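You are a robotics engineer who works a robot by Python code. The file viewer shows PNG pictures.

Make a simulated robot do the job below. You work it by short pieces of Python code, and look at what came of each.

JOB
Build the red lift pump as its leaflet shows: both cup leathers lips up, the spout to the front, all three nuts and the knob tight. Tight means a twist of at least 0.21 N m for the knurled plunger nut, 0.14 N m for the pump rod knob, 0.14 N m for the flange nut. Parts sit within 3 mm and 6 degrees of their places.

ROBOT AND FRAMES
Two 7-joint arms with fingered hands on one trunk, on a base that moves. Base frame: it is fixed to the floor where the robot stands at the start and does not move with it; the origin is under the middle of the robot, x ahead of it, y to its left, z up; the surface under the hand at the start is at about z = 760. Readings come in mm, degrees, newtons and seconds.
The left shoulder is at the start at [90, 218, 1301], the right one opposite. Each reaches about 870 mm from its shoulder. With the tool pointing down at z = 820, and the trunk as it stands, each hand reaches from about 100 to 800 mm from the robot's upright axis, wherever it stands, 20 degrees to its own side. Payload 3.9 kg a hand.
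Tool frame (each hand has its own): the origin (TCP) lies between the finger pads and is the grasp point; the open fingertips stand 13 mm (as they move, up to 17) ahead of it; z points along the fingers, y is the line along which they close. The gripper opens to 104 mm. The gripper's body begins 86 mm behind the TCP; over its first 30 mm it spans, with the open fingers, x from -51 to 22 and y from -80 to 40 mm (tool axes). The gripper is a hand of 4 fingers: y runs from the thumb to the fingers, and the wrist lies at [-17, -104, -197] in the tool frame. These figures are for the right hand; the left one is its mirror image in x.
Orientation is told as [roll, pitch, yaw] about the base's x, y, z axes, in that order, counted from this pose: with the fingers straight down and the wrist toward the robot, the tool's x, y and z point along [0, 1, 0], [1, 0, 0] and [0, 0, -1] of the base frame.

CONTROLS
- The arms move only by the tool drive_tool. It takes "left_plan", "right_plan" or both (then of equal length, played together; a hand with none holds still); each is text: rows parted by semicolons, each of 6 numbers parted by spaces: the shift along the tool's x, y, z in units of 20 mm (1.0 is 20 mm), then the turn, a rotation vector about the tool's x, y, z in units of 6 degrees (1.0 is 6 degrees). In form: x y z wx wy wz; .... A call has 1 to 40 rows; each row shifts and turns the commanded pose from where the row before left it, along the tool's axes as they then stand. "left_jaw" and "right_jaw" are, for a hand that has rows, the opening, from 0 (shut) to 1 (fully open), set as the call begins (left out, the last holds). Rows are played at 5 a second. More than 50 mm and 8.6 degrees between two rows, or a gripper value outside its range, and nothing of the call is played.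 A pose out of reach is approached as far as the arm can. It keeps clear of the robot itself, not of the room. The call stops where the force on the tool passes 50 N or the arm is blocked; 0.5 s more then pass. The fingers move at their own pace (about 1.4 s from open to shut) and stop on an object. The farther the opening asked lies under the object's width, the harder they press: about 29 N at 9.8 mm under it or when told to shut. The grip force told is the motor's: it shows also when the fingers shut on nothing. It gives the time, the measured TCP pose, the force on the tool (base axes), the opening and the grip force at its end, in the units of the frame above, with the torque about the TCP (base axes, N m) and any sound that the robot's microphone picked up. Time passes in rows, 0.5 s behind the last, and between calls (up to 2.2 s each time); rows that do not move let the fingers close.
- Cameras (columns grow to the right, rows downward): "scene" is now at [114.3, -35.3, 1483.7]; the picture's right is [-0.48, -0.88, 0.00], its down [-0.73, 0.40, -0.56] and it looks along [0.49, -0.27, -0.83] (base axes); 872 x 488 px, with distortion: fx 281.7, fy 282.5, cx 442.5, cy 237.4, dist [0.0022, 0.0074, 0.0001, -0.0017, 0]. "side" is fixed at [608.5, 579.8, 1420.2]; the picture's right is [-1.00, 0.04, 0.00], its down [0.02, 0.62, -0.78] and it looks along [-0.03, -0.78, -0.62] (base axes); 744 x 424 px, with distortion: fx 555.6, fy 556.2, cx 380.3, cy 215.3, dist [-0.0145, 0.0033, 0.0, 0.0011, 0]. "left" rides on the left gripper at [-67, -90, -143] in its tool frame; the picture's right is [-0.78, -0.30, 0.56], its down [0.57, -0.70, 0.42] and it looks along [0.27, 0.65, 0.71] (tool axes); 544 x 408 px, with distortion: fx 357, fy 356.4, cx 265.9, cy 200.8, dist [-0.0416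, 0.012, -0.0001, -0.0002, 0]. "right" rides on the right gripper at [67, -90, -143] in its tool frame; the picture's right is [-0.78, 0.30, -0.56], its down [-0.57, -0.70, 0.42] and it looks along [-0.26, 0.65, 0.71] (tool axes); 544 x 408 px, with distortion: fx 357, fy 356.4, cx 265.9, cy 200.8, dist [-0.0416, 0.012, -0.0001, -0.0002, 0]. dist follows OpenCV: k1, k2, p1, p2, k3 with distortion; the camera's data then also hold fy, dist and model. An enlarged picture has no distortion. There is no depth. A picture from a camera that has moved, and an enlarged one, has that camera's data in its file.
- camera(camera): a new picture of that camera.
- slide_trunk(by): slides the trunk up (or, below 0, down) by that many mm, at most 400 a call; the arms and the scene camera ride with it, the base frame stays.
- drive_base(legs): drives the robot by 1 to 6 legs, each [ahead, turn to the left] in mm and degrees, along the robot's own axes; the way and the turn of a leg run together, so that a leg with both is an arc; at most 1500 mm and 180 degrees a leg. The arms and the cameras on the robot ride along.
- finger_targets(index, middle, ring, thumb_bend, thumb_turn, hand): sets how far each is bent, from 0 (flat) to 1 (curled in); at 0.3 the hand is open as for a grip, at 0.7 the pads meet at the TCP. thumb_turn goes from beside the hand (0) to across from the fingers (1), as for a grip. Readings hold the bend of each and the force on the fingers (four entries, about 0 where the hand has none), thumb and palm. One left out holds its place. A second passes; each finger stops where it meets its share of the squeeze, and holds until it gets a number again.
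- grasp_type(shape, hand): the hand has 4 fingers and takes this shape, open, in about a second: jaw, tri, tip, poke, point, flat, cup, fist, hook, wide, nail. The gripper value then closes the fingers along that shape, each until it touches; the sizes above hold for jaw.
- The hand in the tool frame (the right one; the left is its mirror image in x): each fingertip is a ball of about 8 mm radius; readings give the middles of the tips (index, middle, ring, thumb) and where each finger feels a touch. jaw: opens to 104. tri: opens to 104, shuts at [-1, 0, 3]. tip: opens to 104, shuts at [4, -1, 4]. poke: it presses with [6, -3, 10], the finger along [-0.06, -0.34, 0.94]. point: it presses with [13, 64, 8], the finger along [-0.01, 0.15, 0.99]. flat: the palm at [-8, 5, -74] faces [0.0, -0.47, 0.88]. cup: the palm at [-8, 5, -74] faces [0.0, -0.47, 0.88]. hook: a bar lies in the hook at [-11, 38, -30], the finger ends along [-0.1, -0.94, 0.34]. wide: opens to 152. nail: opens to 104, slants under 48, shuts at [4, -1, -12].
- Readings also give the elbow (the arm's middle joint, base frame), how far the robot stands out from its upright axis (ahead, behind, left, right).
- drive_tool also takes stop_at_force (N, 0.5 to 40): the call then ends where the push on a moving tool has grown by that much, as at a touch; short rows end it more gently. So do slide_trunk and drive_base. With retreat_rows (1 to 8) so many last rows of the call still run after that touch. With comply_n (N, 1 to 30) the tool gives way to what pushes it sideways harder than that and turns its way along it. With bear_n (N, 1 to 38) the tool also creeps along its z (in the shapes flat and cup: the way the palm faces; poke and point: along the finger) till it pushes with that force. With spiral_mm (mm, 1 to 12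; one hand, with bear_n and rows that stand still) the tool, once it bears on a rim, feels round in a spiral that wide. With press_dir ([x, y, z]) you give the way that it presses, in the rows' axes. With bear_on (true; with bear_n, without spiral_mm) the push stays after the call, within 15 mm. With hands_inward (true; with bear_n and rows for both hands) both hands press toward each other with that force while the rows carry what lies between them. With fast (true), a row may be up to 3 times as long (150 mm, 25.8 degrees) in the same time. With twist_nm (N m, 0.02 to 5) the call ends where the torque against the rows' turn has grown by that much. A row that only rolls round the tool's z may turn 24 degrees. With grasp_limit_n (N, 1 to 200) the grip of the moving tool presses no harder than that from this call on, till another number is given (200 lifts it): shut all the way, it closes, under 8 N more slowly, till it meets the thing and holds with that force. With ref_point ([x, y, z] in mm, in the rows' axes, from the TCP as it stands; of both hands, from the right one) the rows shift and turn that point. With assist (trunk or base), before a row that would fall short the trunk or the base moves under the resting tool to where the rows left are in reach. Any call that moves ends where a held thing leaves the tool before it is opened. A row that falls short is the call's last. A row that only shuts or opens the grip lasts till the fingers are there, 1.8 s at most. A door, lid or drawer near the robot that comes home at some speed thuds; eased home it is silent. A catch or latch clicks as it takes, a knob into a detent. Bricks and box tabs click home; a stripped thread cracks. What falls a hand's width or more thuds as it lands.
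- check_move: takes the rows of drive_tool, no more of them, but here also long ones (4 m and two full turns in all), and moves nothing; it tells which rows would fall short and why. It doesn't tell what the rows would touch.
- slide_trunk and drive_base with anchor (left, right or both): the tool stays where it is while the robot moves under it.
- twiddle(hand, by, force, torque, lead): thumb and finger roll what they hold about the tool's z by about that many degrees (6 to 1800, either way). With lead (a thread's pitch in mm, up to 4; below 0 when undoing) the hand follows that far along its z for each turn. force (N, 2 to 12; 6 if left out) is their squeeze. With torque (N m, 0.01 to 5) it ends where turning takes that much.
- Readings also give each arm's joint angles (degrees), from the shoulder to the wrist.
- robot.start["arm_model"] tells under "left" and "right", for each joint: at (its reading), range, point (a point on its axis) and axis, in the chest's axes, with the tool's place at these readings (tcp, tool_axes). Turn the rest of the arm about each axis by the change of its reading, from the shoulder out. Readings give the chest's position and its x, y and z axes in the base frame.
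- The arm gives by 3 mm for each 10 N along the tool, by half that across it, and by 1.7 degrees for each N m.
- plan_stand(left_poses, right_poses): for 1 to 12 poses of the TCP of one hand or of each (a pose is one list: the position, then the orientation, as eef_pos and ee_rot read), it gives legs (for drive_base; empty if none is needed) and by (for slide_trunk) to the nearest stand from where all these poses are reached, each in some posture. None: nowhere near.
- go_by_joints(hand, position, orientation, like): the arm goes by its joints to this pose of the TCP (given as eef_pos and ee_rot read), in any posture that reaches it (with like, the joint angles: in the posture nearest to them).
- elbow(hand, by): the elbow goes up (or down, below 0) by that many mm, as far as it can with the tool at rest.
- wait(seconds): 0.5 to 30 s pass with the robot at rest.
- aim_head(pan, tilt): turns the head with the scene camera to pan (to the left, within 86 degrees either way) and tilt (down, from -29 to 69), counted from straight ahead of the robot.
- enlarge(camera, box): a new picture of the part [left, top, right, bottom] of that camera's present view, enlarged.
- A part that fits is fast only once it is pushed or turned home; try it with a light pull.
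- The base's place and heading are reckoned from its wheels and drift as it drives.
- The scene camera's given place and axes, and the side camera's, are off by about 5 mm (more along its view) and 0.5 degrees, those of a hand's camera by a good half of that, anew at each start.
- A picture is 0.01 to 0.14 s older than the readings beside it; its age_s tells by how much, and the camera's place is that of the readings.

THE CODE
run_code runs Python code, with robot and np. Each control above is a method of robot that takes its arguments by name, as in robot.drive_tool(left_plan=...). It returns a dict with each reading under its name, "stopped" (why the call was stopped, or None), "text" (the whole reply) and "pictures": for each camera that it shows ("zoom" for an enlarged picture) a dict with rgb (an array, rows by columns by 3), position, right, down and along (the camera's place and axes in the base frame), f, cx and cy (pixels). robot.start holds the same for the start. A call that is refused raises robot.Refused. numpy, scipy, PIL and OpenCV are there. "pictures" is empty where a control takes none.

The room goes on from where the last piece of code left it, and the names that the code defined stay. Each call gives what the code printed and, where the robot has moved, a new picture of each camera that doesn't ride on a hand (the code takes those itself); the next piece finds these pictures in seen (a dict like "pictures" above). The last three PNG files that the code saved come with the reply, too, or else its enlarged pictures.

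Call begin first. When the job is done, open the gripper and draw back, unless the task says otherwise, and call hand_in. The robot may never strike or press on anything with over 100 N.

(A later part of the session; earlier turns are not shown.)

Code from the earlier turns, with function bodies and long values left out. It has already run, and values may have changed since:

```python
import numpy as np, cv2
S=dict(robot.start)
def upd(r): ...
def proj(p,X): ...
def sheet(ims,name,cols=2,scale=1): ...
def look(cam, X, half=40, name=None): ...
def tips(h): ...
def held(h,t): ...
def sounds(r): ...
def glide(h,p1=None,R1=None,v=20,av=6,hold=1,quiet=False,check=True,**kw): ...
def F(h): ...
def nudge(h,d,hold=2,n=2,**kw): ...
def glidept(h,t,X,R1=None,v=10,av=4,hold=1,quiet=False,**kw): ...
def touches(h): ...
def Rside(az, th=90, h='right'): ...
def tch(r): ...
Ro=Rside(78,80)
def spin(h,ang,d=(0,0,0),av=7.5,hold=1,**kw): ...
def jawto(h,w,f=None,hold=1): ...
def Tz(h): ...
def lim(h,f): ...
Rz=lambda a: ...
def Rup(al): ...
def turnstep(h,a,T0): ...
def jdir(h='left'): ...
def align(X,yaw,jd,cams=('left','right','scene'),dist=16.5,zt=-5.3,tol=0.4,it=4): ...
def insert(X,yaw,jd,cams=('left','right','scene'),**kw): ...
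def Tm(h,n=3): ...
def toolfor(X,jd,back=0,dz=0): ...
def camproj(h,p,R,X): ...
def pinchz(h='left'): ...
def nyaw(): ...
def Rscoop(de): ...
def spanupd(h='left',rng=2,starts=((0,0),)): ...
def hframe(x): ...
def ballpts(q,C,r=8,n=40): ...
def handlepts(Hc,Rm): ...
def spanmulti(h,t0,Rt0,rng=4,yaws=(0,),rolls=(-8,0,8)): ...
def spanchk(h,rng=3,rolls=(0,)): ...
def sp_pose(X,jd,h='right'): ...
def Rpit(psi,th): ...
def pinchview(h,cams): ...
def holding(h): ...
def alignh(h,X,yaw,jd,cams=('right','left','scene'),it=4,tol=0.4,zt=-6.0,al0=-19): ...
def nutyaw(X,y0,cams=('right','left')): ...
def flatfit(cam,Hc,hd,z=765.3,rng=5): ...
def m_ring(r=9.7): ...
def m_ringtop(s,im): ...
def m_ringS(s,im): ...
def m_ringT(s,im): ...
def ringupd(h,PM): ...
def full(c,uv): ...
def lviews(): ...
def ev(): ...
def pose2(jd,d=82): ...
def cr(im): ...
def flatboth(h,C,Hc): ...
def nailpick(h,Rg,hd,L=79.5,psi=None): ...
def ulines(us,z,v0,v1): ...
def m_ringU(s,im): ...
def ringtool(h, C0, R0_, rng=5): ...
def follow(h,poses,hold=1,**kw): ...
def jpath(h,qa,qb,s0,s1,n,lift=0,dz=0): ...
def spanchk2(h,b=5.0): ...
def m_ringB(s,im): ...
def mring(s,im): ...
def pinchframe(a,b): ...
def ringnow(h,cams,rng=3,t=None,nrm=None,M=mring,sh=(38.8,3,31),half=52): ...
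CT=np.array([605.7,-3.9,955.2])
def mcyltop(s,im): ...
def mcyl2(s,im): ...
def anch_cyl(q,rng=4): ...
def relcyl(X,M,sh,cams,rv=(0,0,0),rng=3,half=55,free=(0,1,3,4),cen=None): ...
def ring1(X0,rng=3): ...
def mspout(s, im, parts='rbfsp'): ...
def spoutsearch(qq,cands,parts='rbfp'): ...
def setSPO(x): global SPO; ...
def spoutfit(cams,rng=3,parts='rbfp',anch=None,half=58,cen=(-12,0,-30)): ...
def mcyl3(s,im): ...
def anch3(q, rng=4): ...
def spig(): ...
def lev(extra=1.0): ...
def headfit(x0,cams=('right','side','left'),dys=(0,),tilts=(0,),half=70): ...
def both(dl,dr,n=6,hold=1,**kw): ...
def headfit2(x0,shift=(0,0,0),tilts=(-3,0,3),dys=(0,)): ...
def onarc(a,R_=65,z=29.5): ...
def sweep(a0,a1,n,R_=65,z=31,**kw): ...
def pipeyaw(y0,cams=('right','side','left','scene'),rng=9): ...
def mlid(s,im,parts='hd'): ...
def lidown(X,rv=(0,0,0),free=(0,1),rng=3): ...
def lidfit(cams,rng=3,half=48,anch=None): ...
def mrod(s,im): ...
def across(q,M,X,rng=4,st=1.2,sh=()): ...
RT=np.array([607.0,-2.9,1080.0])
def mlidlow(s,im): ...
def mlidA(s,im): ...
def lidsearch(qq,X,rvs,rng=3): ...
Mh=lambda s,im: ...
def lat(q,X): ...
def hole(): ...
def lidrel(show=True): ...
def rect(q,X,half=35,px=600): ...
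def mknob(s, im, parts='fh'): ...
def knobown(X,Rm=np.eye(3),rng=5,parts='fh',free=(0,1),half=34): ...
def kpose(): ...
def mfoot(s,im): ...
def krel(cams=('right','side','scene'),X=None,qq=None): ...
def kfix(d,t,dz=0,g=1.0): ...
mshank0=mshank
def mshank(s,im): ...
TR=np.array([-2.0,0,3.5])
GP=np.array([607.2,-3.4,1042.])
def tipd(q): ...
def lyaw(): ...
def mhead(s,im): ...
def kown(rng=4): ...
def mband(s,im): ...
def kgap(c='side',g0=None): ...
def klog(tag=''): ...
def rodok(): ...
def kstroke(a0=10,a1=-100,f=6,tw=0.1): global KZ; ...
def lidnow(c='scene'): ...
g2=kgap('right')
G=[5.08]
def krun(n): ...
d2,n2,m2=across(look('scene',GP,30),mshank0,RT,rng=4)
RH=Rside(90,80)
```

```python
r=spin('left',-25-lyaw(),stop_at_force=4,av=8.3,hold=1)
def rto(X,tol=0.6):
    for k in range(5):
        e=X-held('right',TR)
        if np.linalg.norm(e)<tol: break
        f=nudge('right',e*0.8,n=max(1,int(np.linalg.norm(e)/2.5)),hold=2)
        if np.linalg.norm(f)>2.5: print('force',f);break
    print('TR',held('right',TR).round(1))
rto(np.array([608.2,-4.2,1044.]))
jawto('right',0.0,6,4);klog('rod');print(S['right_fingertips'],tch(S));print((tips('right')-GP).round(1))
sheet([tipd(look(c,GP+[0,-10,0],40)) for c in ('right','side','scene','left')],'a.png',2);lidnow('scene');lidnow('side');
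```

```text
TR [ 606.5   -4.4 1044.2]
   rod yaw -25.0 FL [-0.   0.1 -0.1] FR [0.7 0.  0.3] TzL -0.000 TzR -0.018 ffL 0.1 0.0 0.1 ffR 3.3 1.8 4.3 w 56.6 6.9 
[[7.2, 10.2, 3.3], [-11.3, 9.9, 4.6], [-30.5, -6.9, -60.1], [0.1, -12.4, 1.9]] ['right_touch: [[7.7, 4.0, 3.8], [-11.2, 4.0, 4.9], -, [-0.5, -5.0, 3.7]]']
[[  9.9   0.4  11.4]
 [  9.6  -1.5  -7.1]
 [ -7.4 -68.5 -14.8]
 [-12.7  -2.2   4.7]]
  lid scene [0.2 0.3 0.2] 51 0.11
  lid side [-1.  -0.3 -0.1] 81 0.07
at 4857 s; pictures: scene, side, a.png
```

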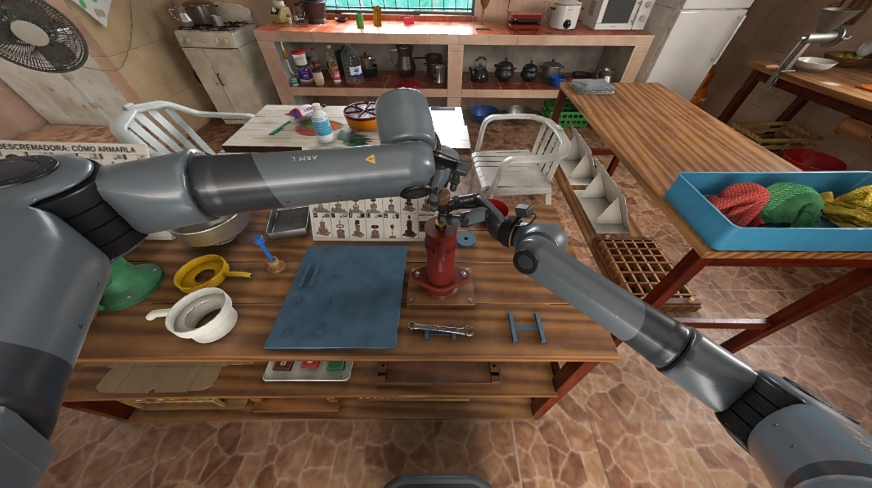

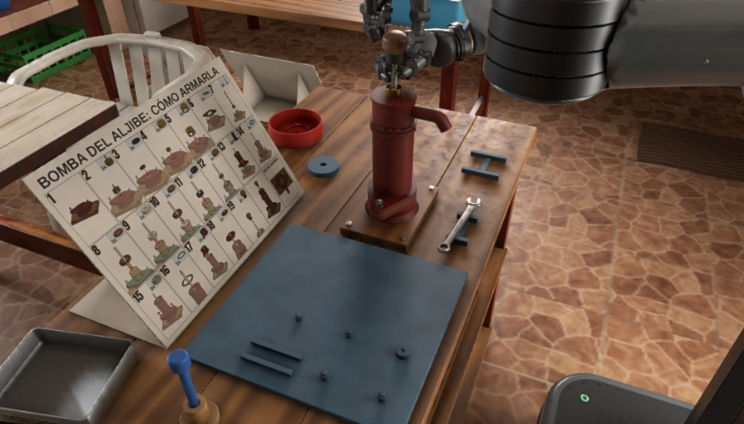

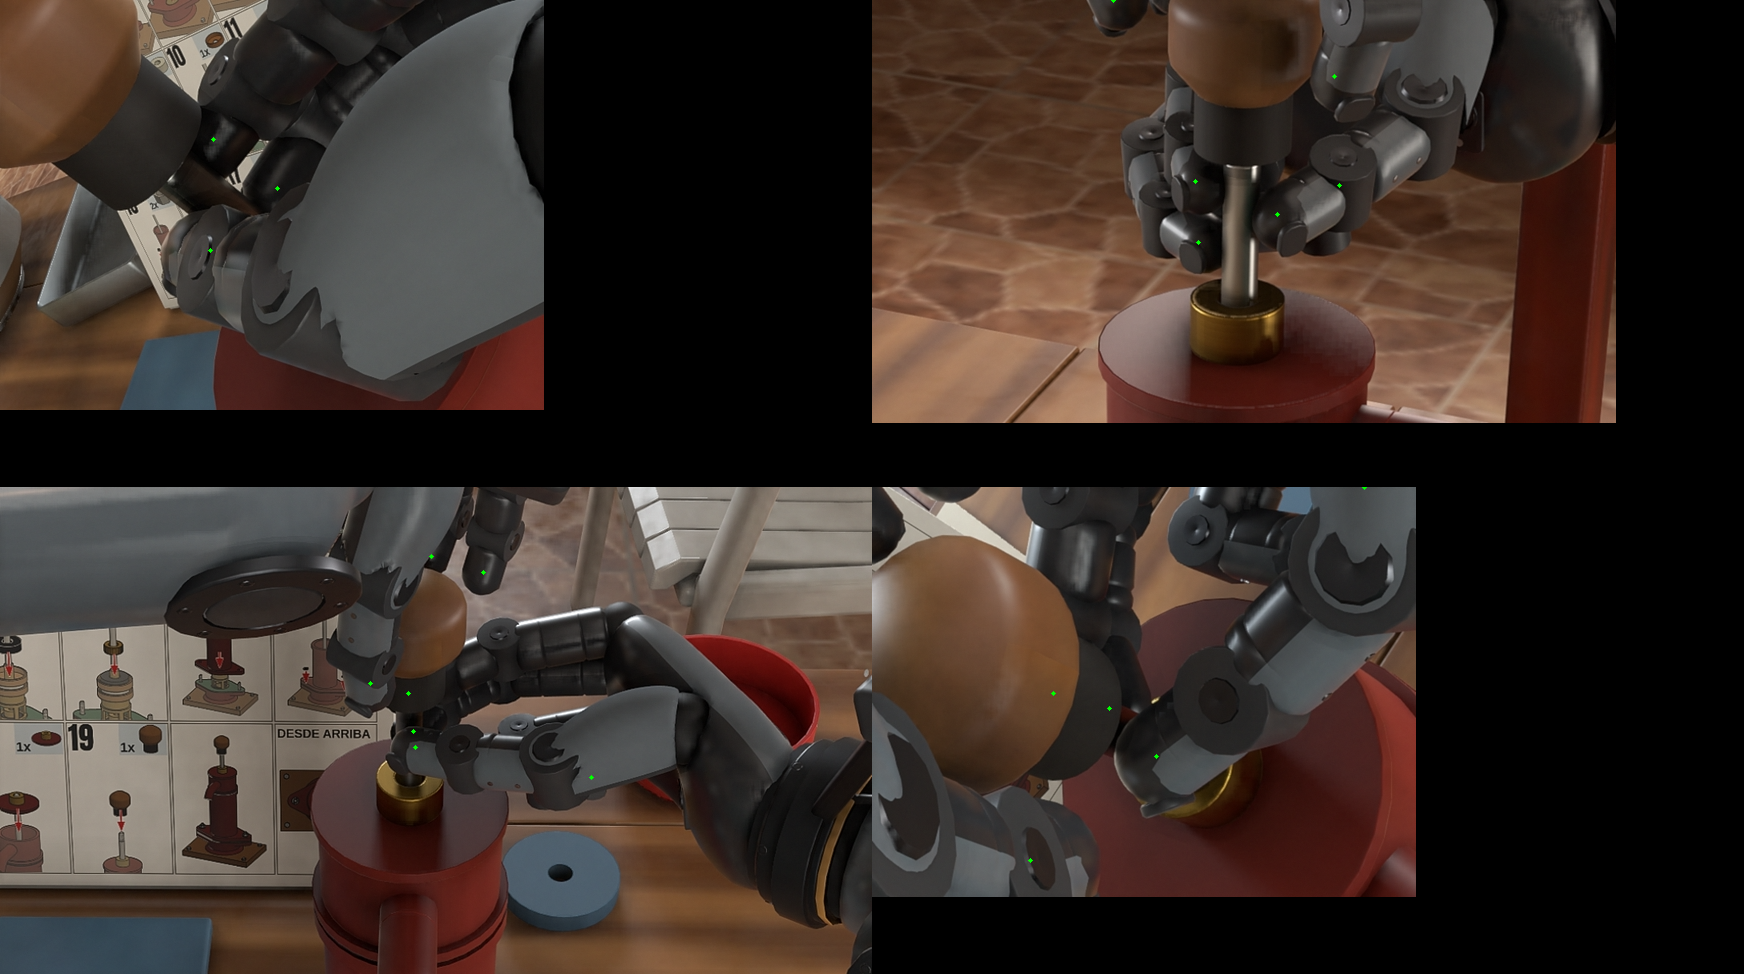

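```python
nudge('right',[1.2,0.5,0],n=1,hold=1)
KZ=1065.5;o,n3,im2=kown();print(o.round(1),n3)
nudge('left',o*0.8,n=1,hold=1);o,n3,im2=kown();print(o.round(1),n3)
jawto('left',0.0,10,4);klog('knob')
def rt_():
    t=touches('right');return t.round(1).tolist()
for f in (13,20):
    lim('right',f);klog('%d'%f);print('      ',rt_())
    if np.linalg.norm(F('right'))>5: break
sheet([tipd(look(c,GP+[0,-10,0],40)) for c in ('right','side','scene','left')],'a.png',2);lidnow('scene');lidnow('side');
```

```text
[-1.6  0.7  0.7] 58
[-0.9  1.   0.3] 57
   knob yaw -25.0 FL [-0.1 -0.2 -0. ] FR [ 0.7 -0.4  0.7] TzL 0.020 TzR -0.038 ffL 2.8 4.4 7.1 ffR 3.3 1.8 4.4 w 30.4 7.3 
   13 yaw -25.0 FL [-0.  -0.7  0.3] FR [0.9 0.  0.6] TzL -0.020 TzR -0.027 ffL 3.8 5.5 8.7 ffR 6.3 4.3 10.7 w 29.3 6.9 
       [[7.0, 4.0, 4.3], [-10.8, 3.7, 4.5], [-0.5, -6.5, 1.4]]
   20 yaw -25.0 FL [-0.1 -0.4  0.5] FR [0.  0.2 0.9] TzL 0.050 TzR -0.040 ffL 4.3 5.9 9.5 ffR 10.0 7.3 17.4 w 29.3 5.9 
       [[7.3, 3.9, 4.4], [-11.4, 3.7, 5.0], [0.1, -6.3, 1.5]]
  lid scene [0.  0.5 0. ] 53 0.16
  lid side [-1.2 -0.3 -0.2] 81 0.09
at 4862 s; pictures: scene, side, a.png
```

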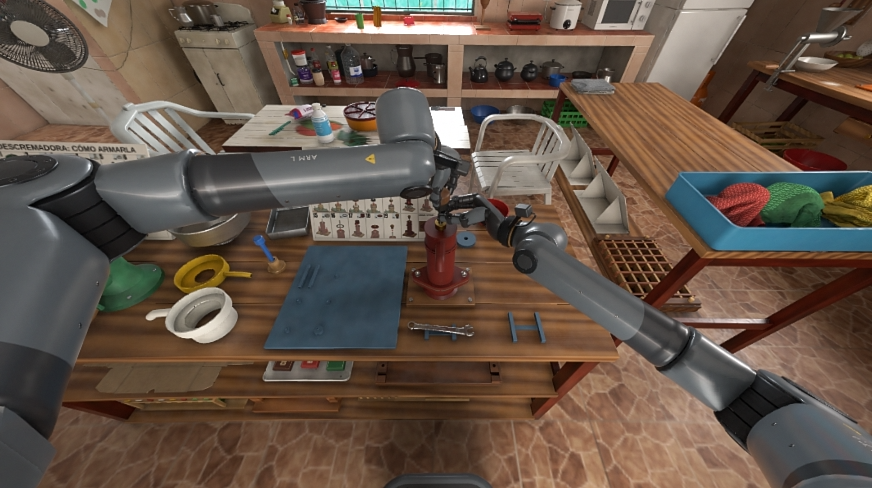

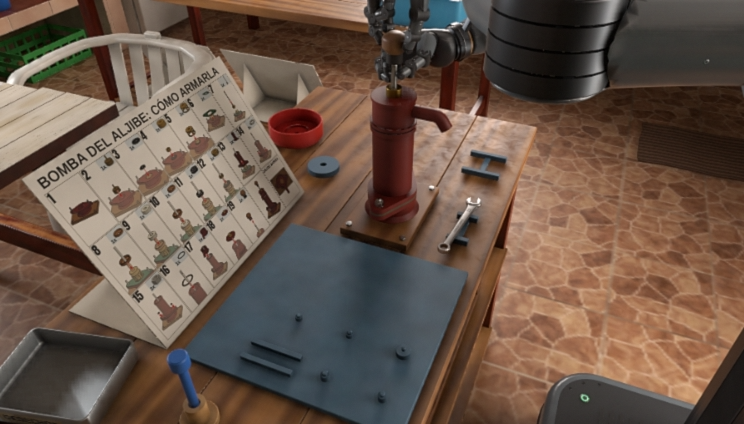

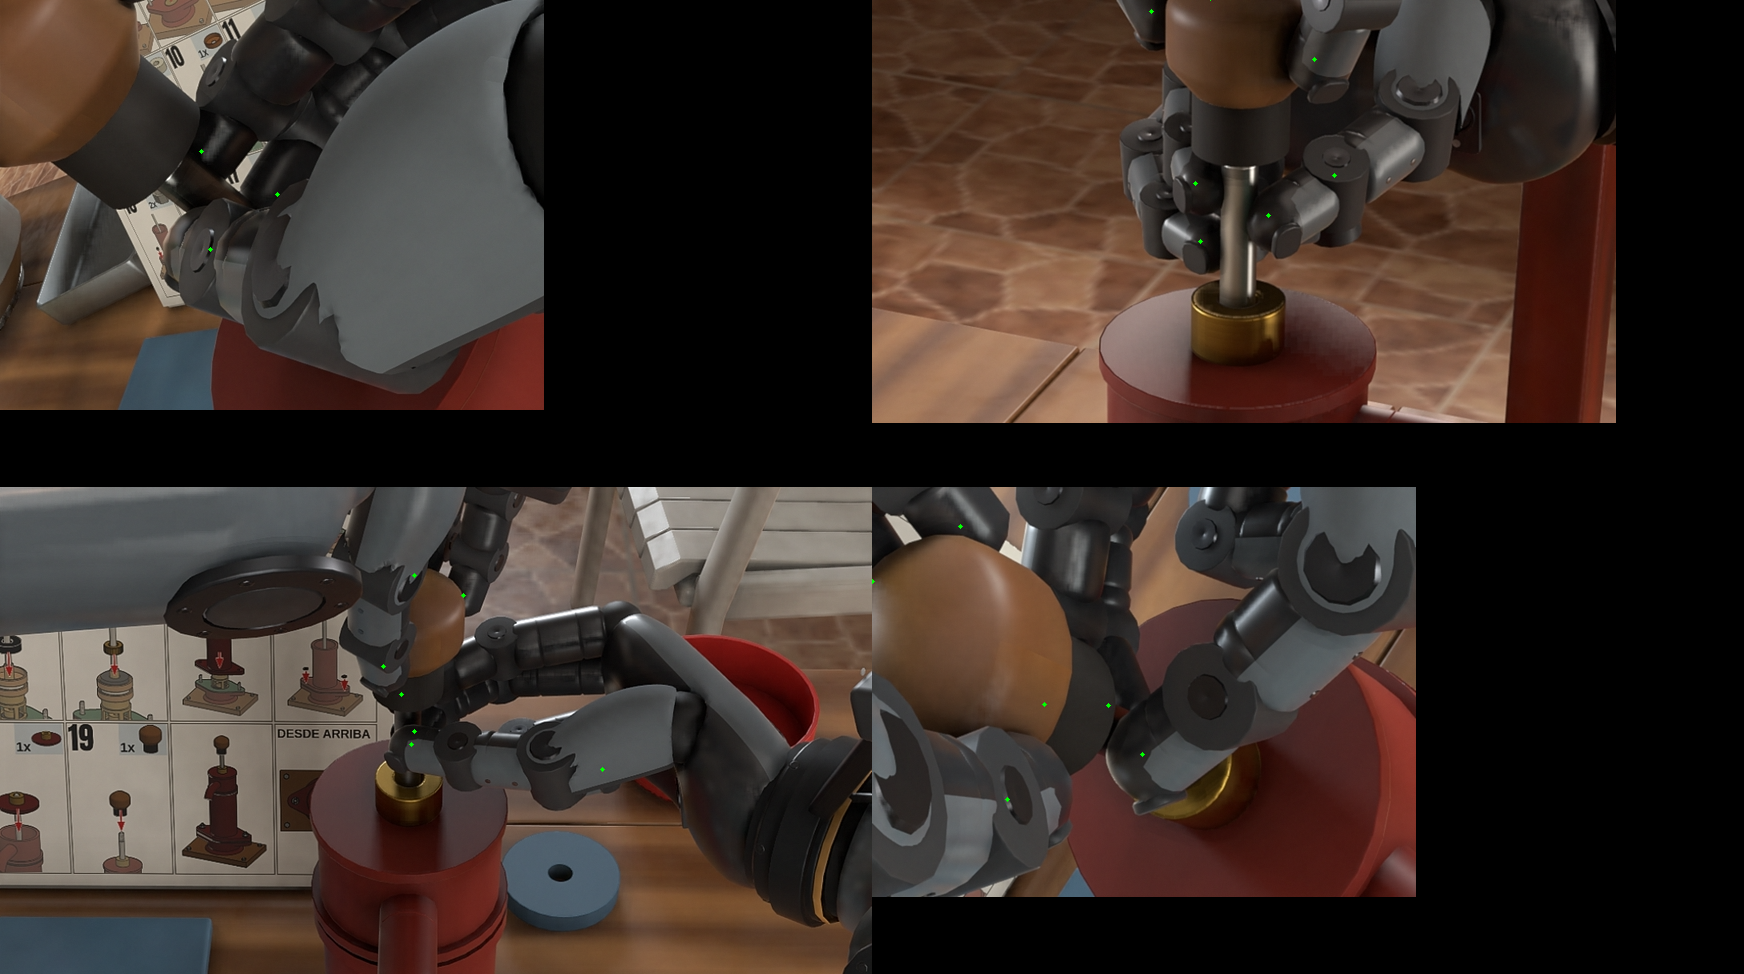

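```python
lim('right',27);klog('27')
def ksteps(n,st=12,tmax=0.27):
    for k in range(n):
        r=spin('left',-st,d=(0,0,-0.05),av=4,hold=2,twist_nm=0.2);klog();print('      ',rt_())
        T=(Tz('left')-Tz('right'))/2
        if r.get('stopped') or T>tmax or np.linalg.norm(F('right')[:2])>5 or S['right_finger forces'][4]<10 or lyaw()<-105: break
ksteps(4)
sheet([tipd(look(c,GP+[0,-10,0],40)) for c in ('right','side','scene','left')],'a.png',2);lidnow('scene');lidnow('side');
```

```text
27 yaw -25.0 FL [ 0.4 -0.8  0. ] FR [0.3 0.7 1.2] TzL 0.050 TzR -0.049 ffL 4.3 6.1 9.5 ffR 12.9 10.7 24.3 w 29.3 4.6 
    yaw -37.1 FL [0.5 1.2 0. ] FR [-0.7 -2.4  1.4] TzL 0.130 TzR -0.052 ffL 4.2 6.6 10.1 ffR 14.0 9.8 23.5 w 29.9 3.2 
       [[7.9, 4.0, 3.9], [-10.8, 3.6, 5.7], [0.2, -6.0, 3.9]]
    yaw -48.8 FL [-0.8  2.   0.4] FR [-0.2 -4.5  0.8] TzL 0.058 TzR -0.011 ffL 2.3 5.4 9.4 ffR 12.4 10.6 25.2 w 27.4 1.7 
       [[7.2, 3.8, 3.7], [-14.9, 4.6, 10.7], [-1.9, -3.5, 4.5]]
    yaw -61.2 FL [-3.5  3.5  2.3] FR [ 2.1 -8.8  0.6] TzL 0.064 TzR 0.017 ffL 1.4 3.9 10.6 ffR 0.0 5.3 9.1 w 26.7 0.7 
       [[-7.8, 3.2, 9.5], [1.2, -1.7, 6.4]]
  lid scene [0.4 2.9 0.4] 66 0.12
  lid side [ 0.1  0.5 -0.8] 64 0.11
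at 4867 s; pictures: scene, side, a.png
```

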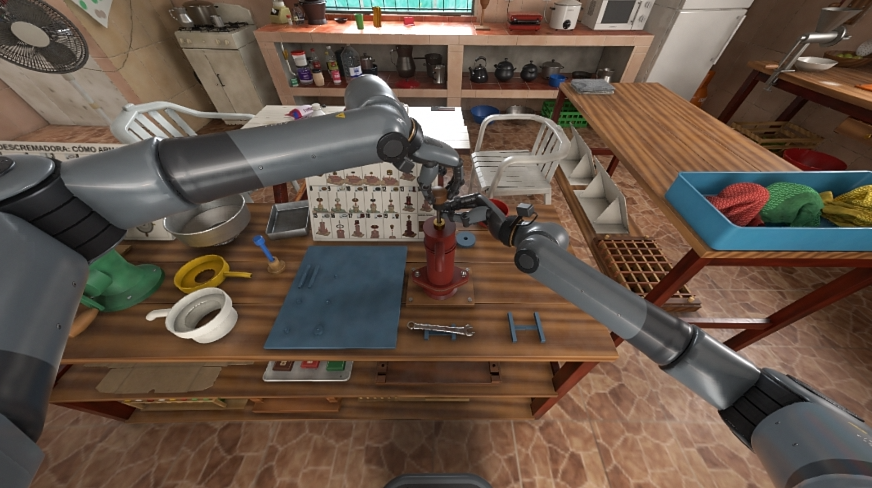

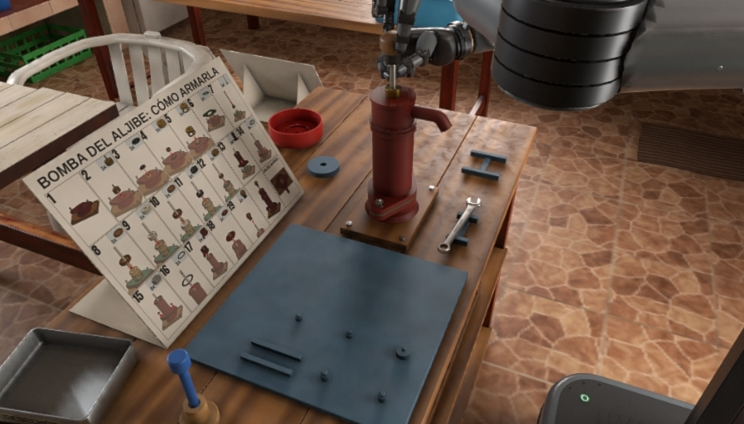

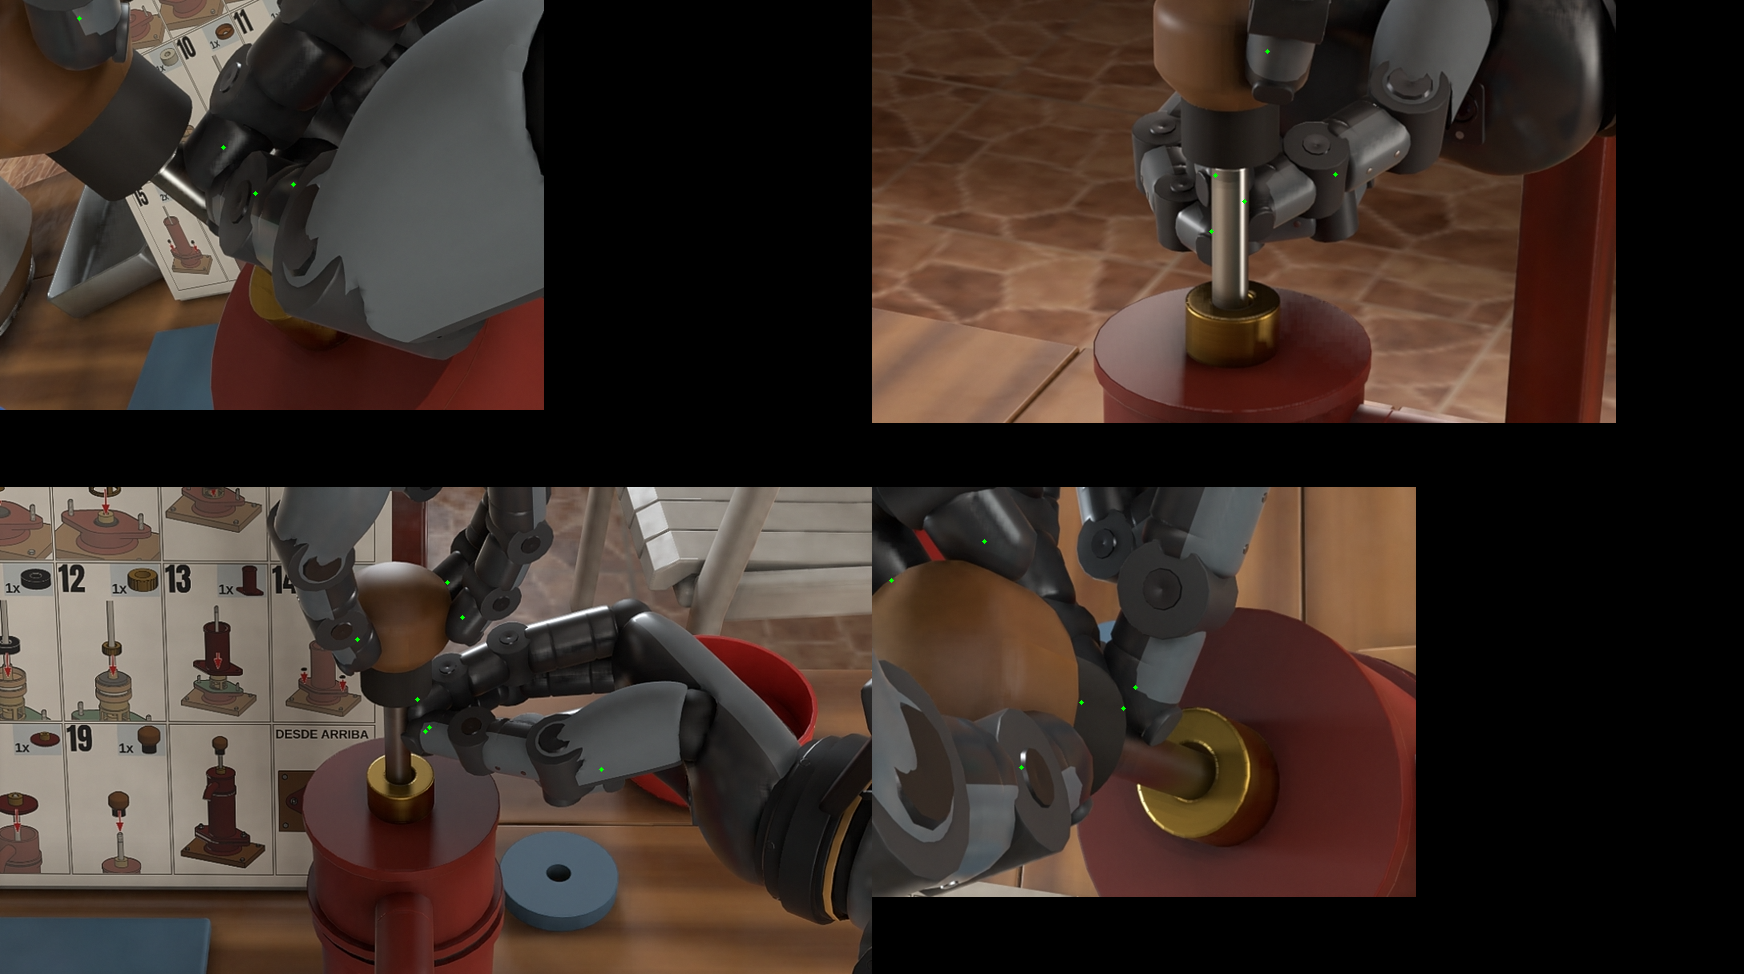

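```python
jawto('right',0.24,6,1);jawto('left',0.54,6,2);upd(robot.wait(seconds=0.5));klog('open')
print((tips('right')-GP).round(1))
sheet([lidnow('scene'),lidnow('side'),tipd(look('scene',GP,40)),look('side',CT+[0,0,20],60)['rgb']],'a.png',2)
```

```text
open yaw -61.1 FL [0.1 0.1 0.1] FR [0.2 0.1 0. ] TzL 0.000 TzR 0.011 ffL 0.1 0.0 0.1 ffR 0.0 0.0 0.1 w 56.6 23.8 
[[ 20.7  -3.3  12.9]
 [ 21.6  -6.5  -8. ]
 [ -6.  -67.1 -15.9]
 [-19.7  -5.7   3.7]]
  lid scene [0.7 1.5 0.7] 55 0.1
  lid side [ 0.2  0.3 -0.4] 84 0.06
at 4871 s; pictures: scene, side, a.png
```

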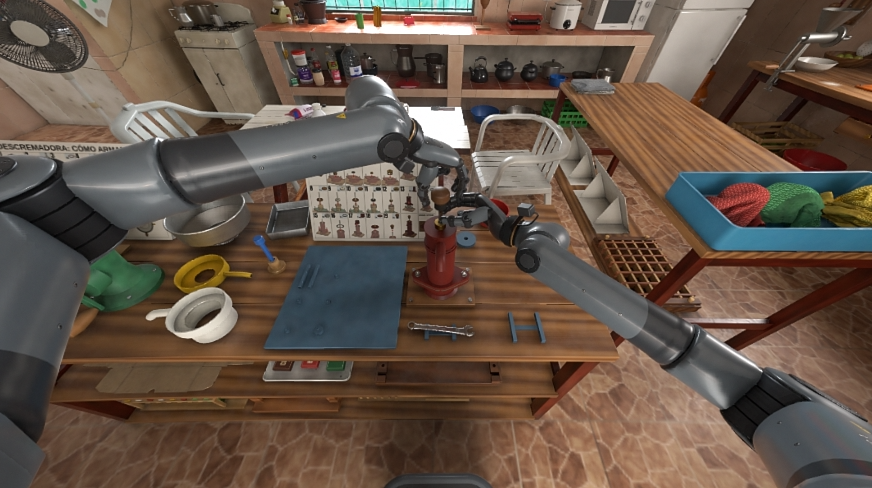

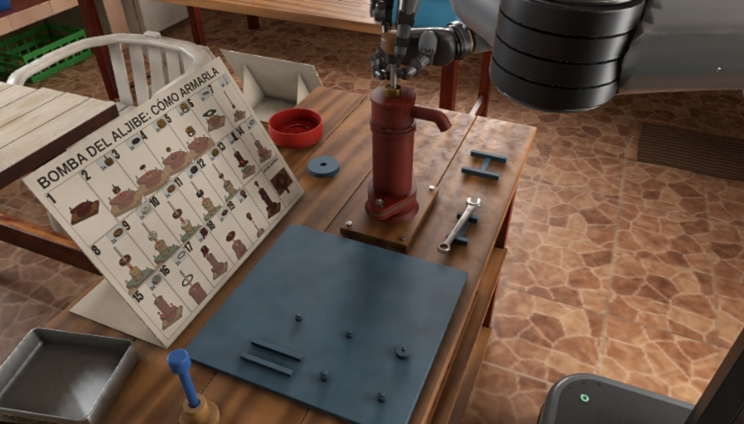

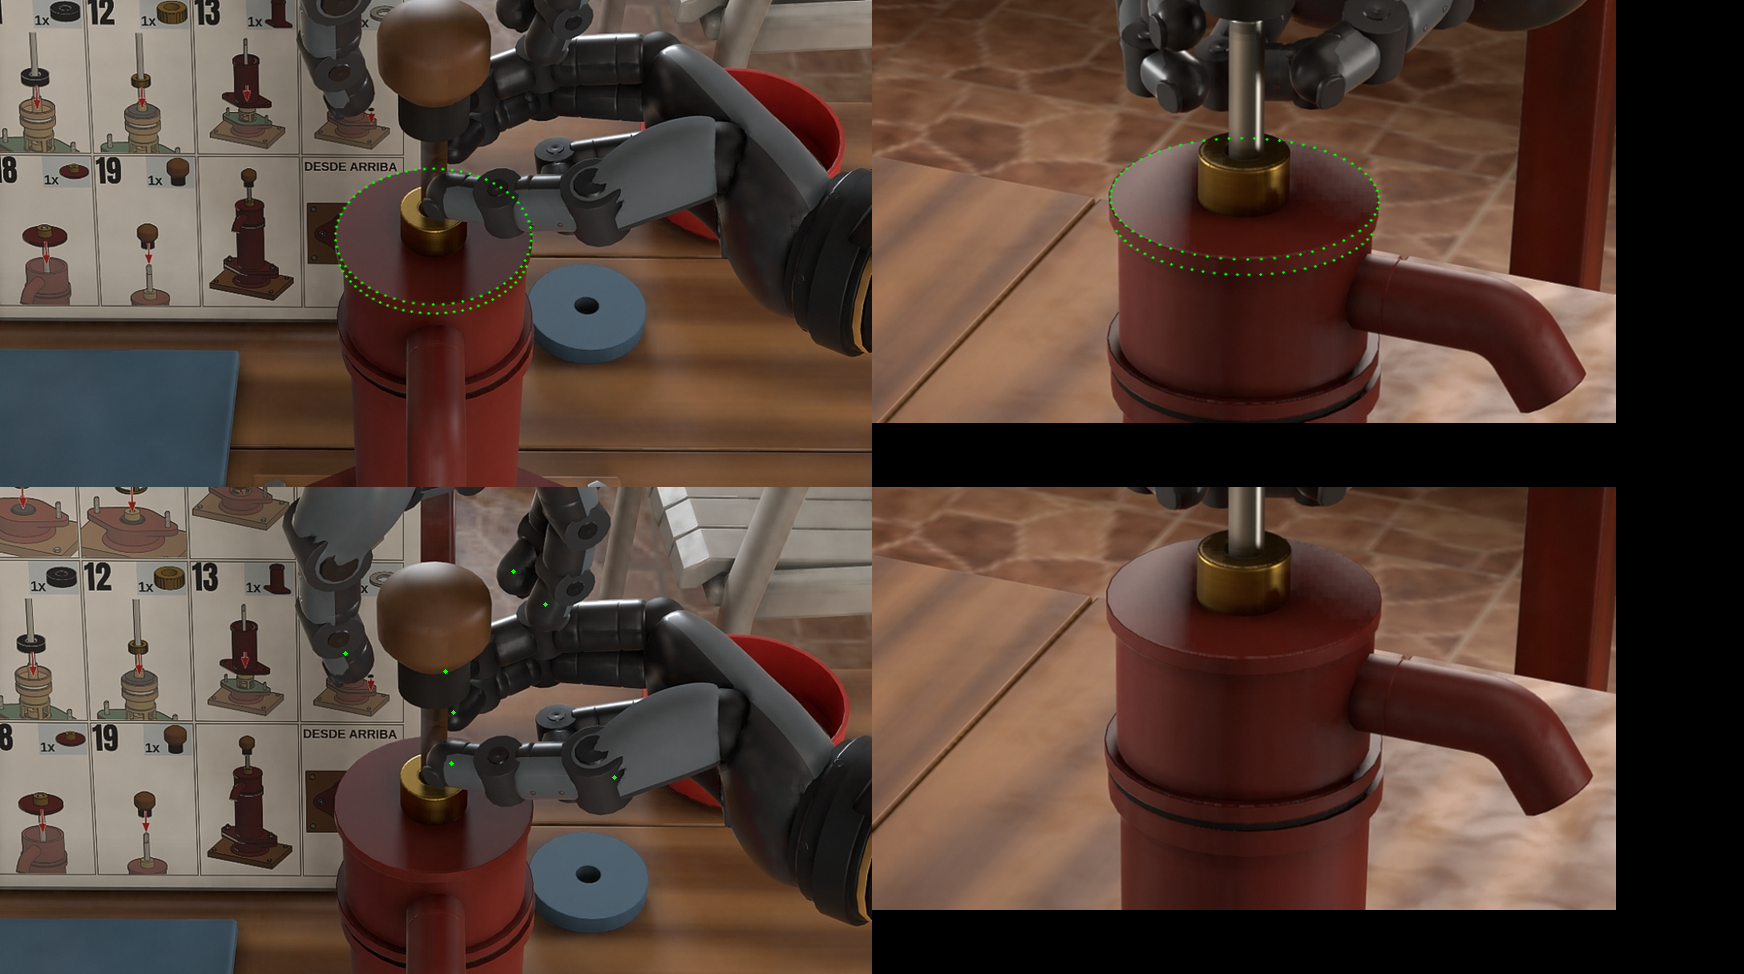

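```python
r=spin('left',-20-lyaw(),stop_at_force=4,av=8.3,hold=1)
rto(np.array([608.0,-1.8,1043.7]))
jawto('right',0.0,7,4);klog('rod');print(S['right_fingertips'],rt_());print((tips('right')-GP).round(1))
def close_(c,X,half,px=700):
    q=rect(look(c,X,half),X,half,px);im=np.clip(q['rgb'].astype(float)**0.75*4.6,0,255).astype(np.uint8)
    for k in range(-half//5*5,half+1,5):
        u=int(round(q['cx']+k*(px-1)/2/half));cv2.line(im,(u,px-14),(u,px),(0,255,0),1)
    for t in tips('right')[[0,1,3]]:
        u=proj(q,t);cv2.circle(im,(int(round(u[0])),int(round(u[1]))),3,(0,255,0),-1)
    return im
sheet([close_('scene',GP,25),close_('side',GP,25)],'a.png',2)
```

```text
TR [ 609.3   -1.1 1044.9]
   rod yaw -20.3 FL [0.1 0.1 0. ] FR [-0.6  0.1  0.1] TzL -0.030 TzR -0.032 ffL 0.0 0.0 0.1 ffR 3.3 3.7 7.2 w 56.6 4.4 
[[7.7, 9.4, 4.5], [-11.6, 9.8, 4.2], [-30.3, -6.7, -60.2], [0.3, -11.3, 3.1]] [[7.0, 4.3, 2.2], [-11.1, 4.5, 2.4], [-1.4, -4.4, 1.2]]
[[ 11.4   5.   12.2]
 [ 11.7   1.4  -6.8]
 [ -5.3 -65.2 -14. ]
 [ -9.3   2.5   5.2]]
at 4878 s; pictures: scene, side, a.png
```

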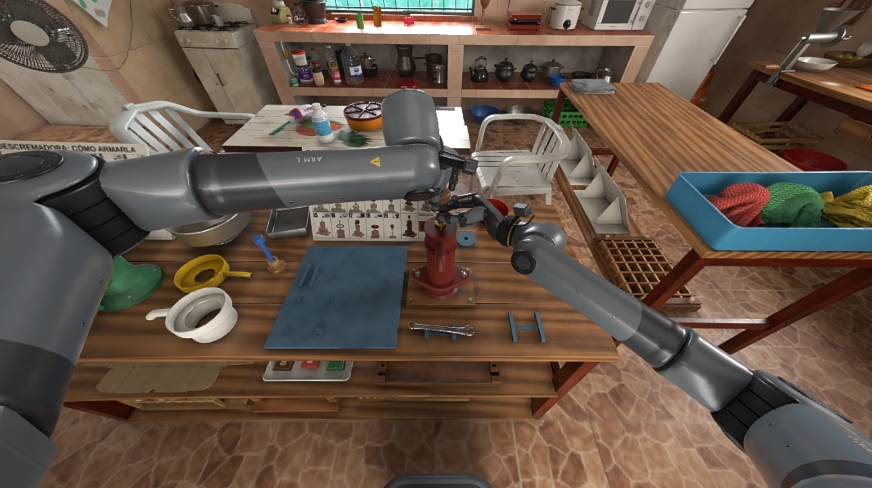

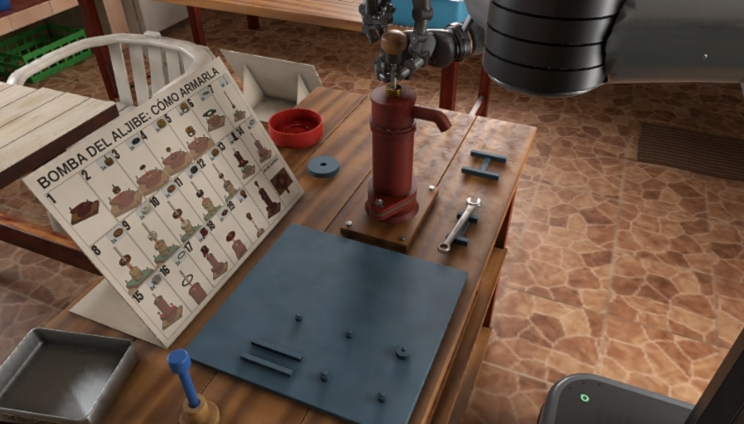

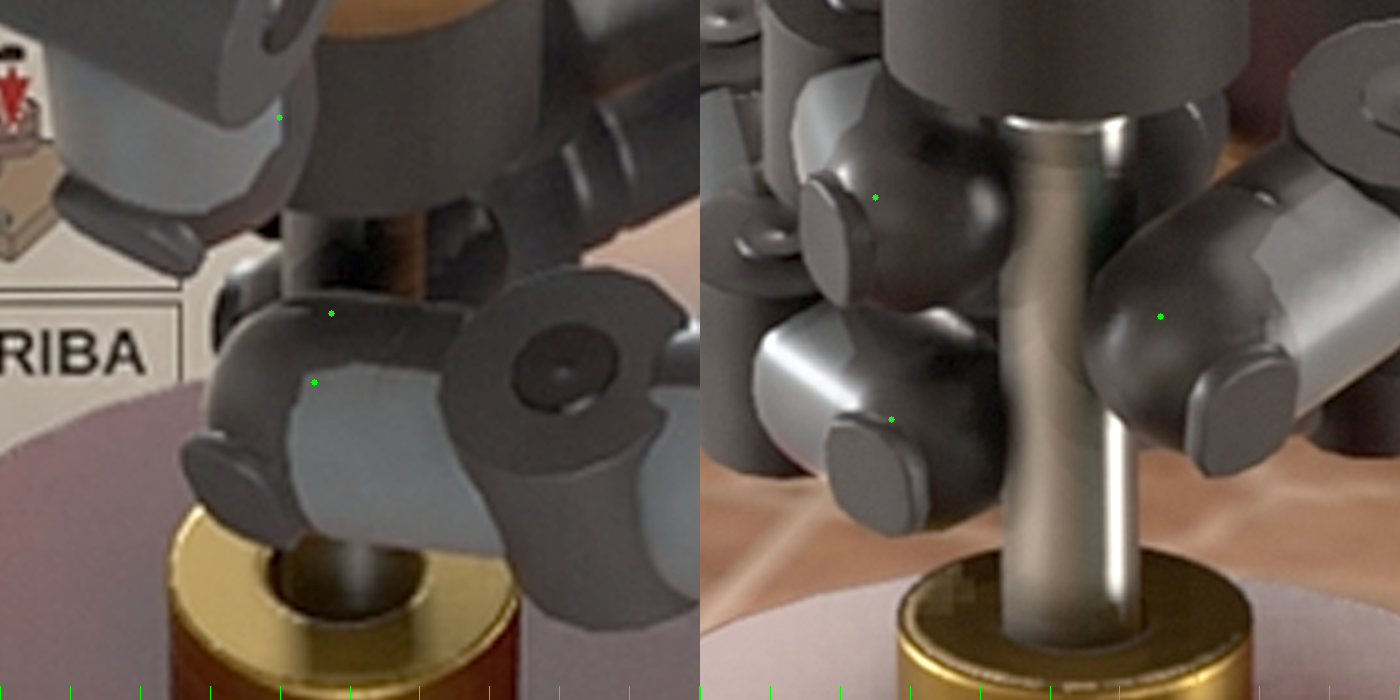

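```python
jawto('right',0.16,None,1)
nudge('right',[-0.6,-1.4,-0.3],n=1,hold=2);print(held('right',TR).round(1))
jawto('right',0.0,7,3);klog('rod');print(S['right_fingertips'],rt_());print((tips('right')-GP).round(1))
sheet([close_('scene',GP,25),close_('side',GP,25)],'a.png',2)
```

```text
[ 607.5   -3.3 1042.9]
   rod yaw -20.4 FL [-0.1  0.1 -0.1] FR [-0.2 -0.1  0.1] TzL 0.020 TzR 0.009 ffL 0.0 0.1 0.0 ffR 3.1 3.5 6.9 w 56.6 5.4 
[[8.0, 9.4, 3.7], [-11.2, 8.6, 3.8], [-29.5, -6.3, -59.9], [-0.1, -13.3, 2.6]] [[6.1, 3.6, 1.4], [-10.7, 3.4, 4.0], [0.2, -6.2, 3.0]]
[[  9.9   2.3  10.8]
 [  9.1  -0.9  -8.1]
 [ -5.8 -66.9 -15.1]
 [-12.8  -0.2   3.1]]
at 4882 s; pictures: scene, side, a.png
```

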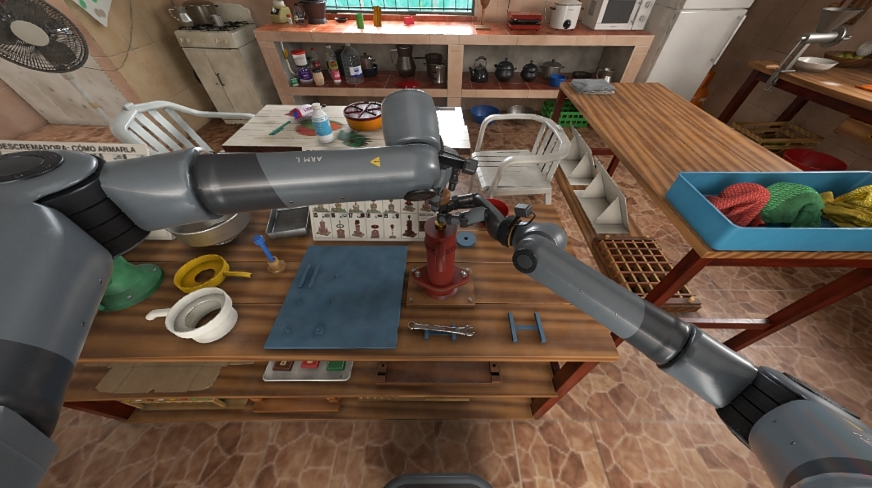

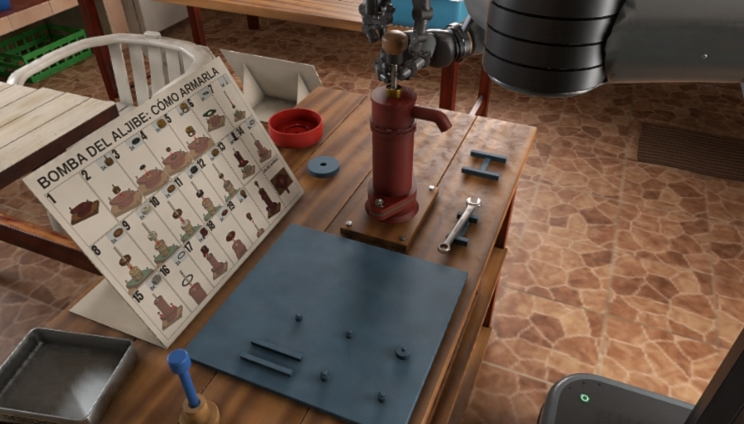

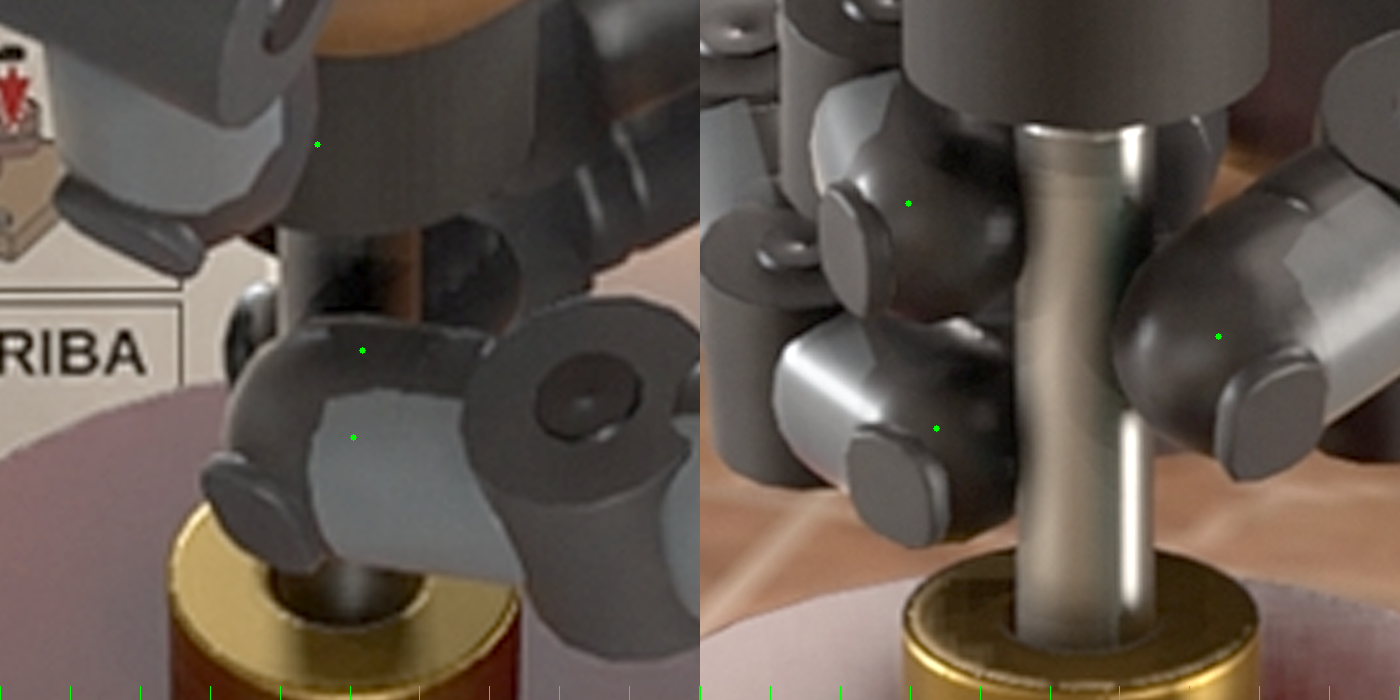

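```python
o,n3,im2=kown();print(o.round(1),n3)
nudge('left',o*0.8,n=1,hold=1);o,n3,im2=kown();print(o.round(1),n3)
jawto('left',0.0,14,4);klog('knob')
nudge('right',[0.3,0.8,0],n=1,hold=1,grasp_limit_n=27);klog('27');print('      ',rt_())
r=spin('left',-24,d=(0,0,-0.3),av=6,hold=0,twist_nm=0.2);klog();print('      ',rt_(),r.get('stopped'))
sheet([close_('scene',GP,25),close_('side',GP,25)],'a.png',2);lidnow('scene');
```

```text
[-0.5 -0.3  0.6] 59
[ 1.7  0.  -1.9] 58
   knob yaw -20.3 FL [ 1.  -0.4  0. ] FR [-1.2  0.3  0.4] TzL 0.011 TzR -0.014 ffL 7.3 7.0 12.0 ffR 2.9 3.2 7.5 w 30.7 5.1 
   27 yaw -20.3 FL [ 3.  -0.9 -1.4] FR [-2.4  0.2  0.2] TzL -0.027 TzR 0.003 ffL 7.4 7.2 11.9 ffR 12.2 12.7 27.5 w 30.7 2.7 
       [[7.0, 3.3, 2.5], [-10.5, 4.1, 4.0], [-0.1, -6.1, 1.6]]
    yaw -44.1 FL [-0.7 -0.7  1.7] FR [-0.4  0.7 -0.2] TzL 0.030 TzR -0.051 ffL 5.7 7.1 11.4 ffR 11.3 12.5 23.4 w 25.9 2.6 
       [[7.2, 4.5, 2.3], [-10.8, 3.5, 3.8], [-0.3, -5.5, 1.8]] None
  lid scene [0.1 0.8 0.1] 50 0.15
at 4886 s; pictures: scene, side, a.png
```

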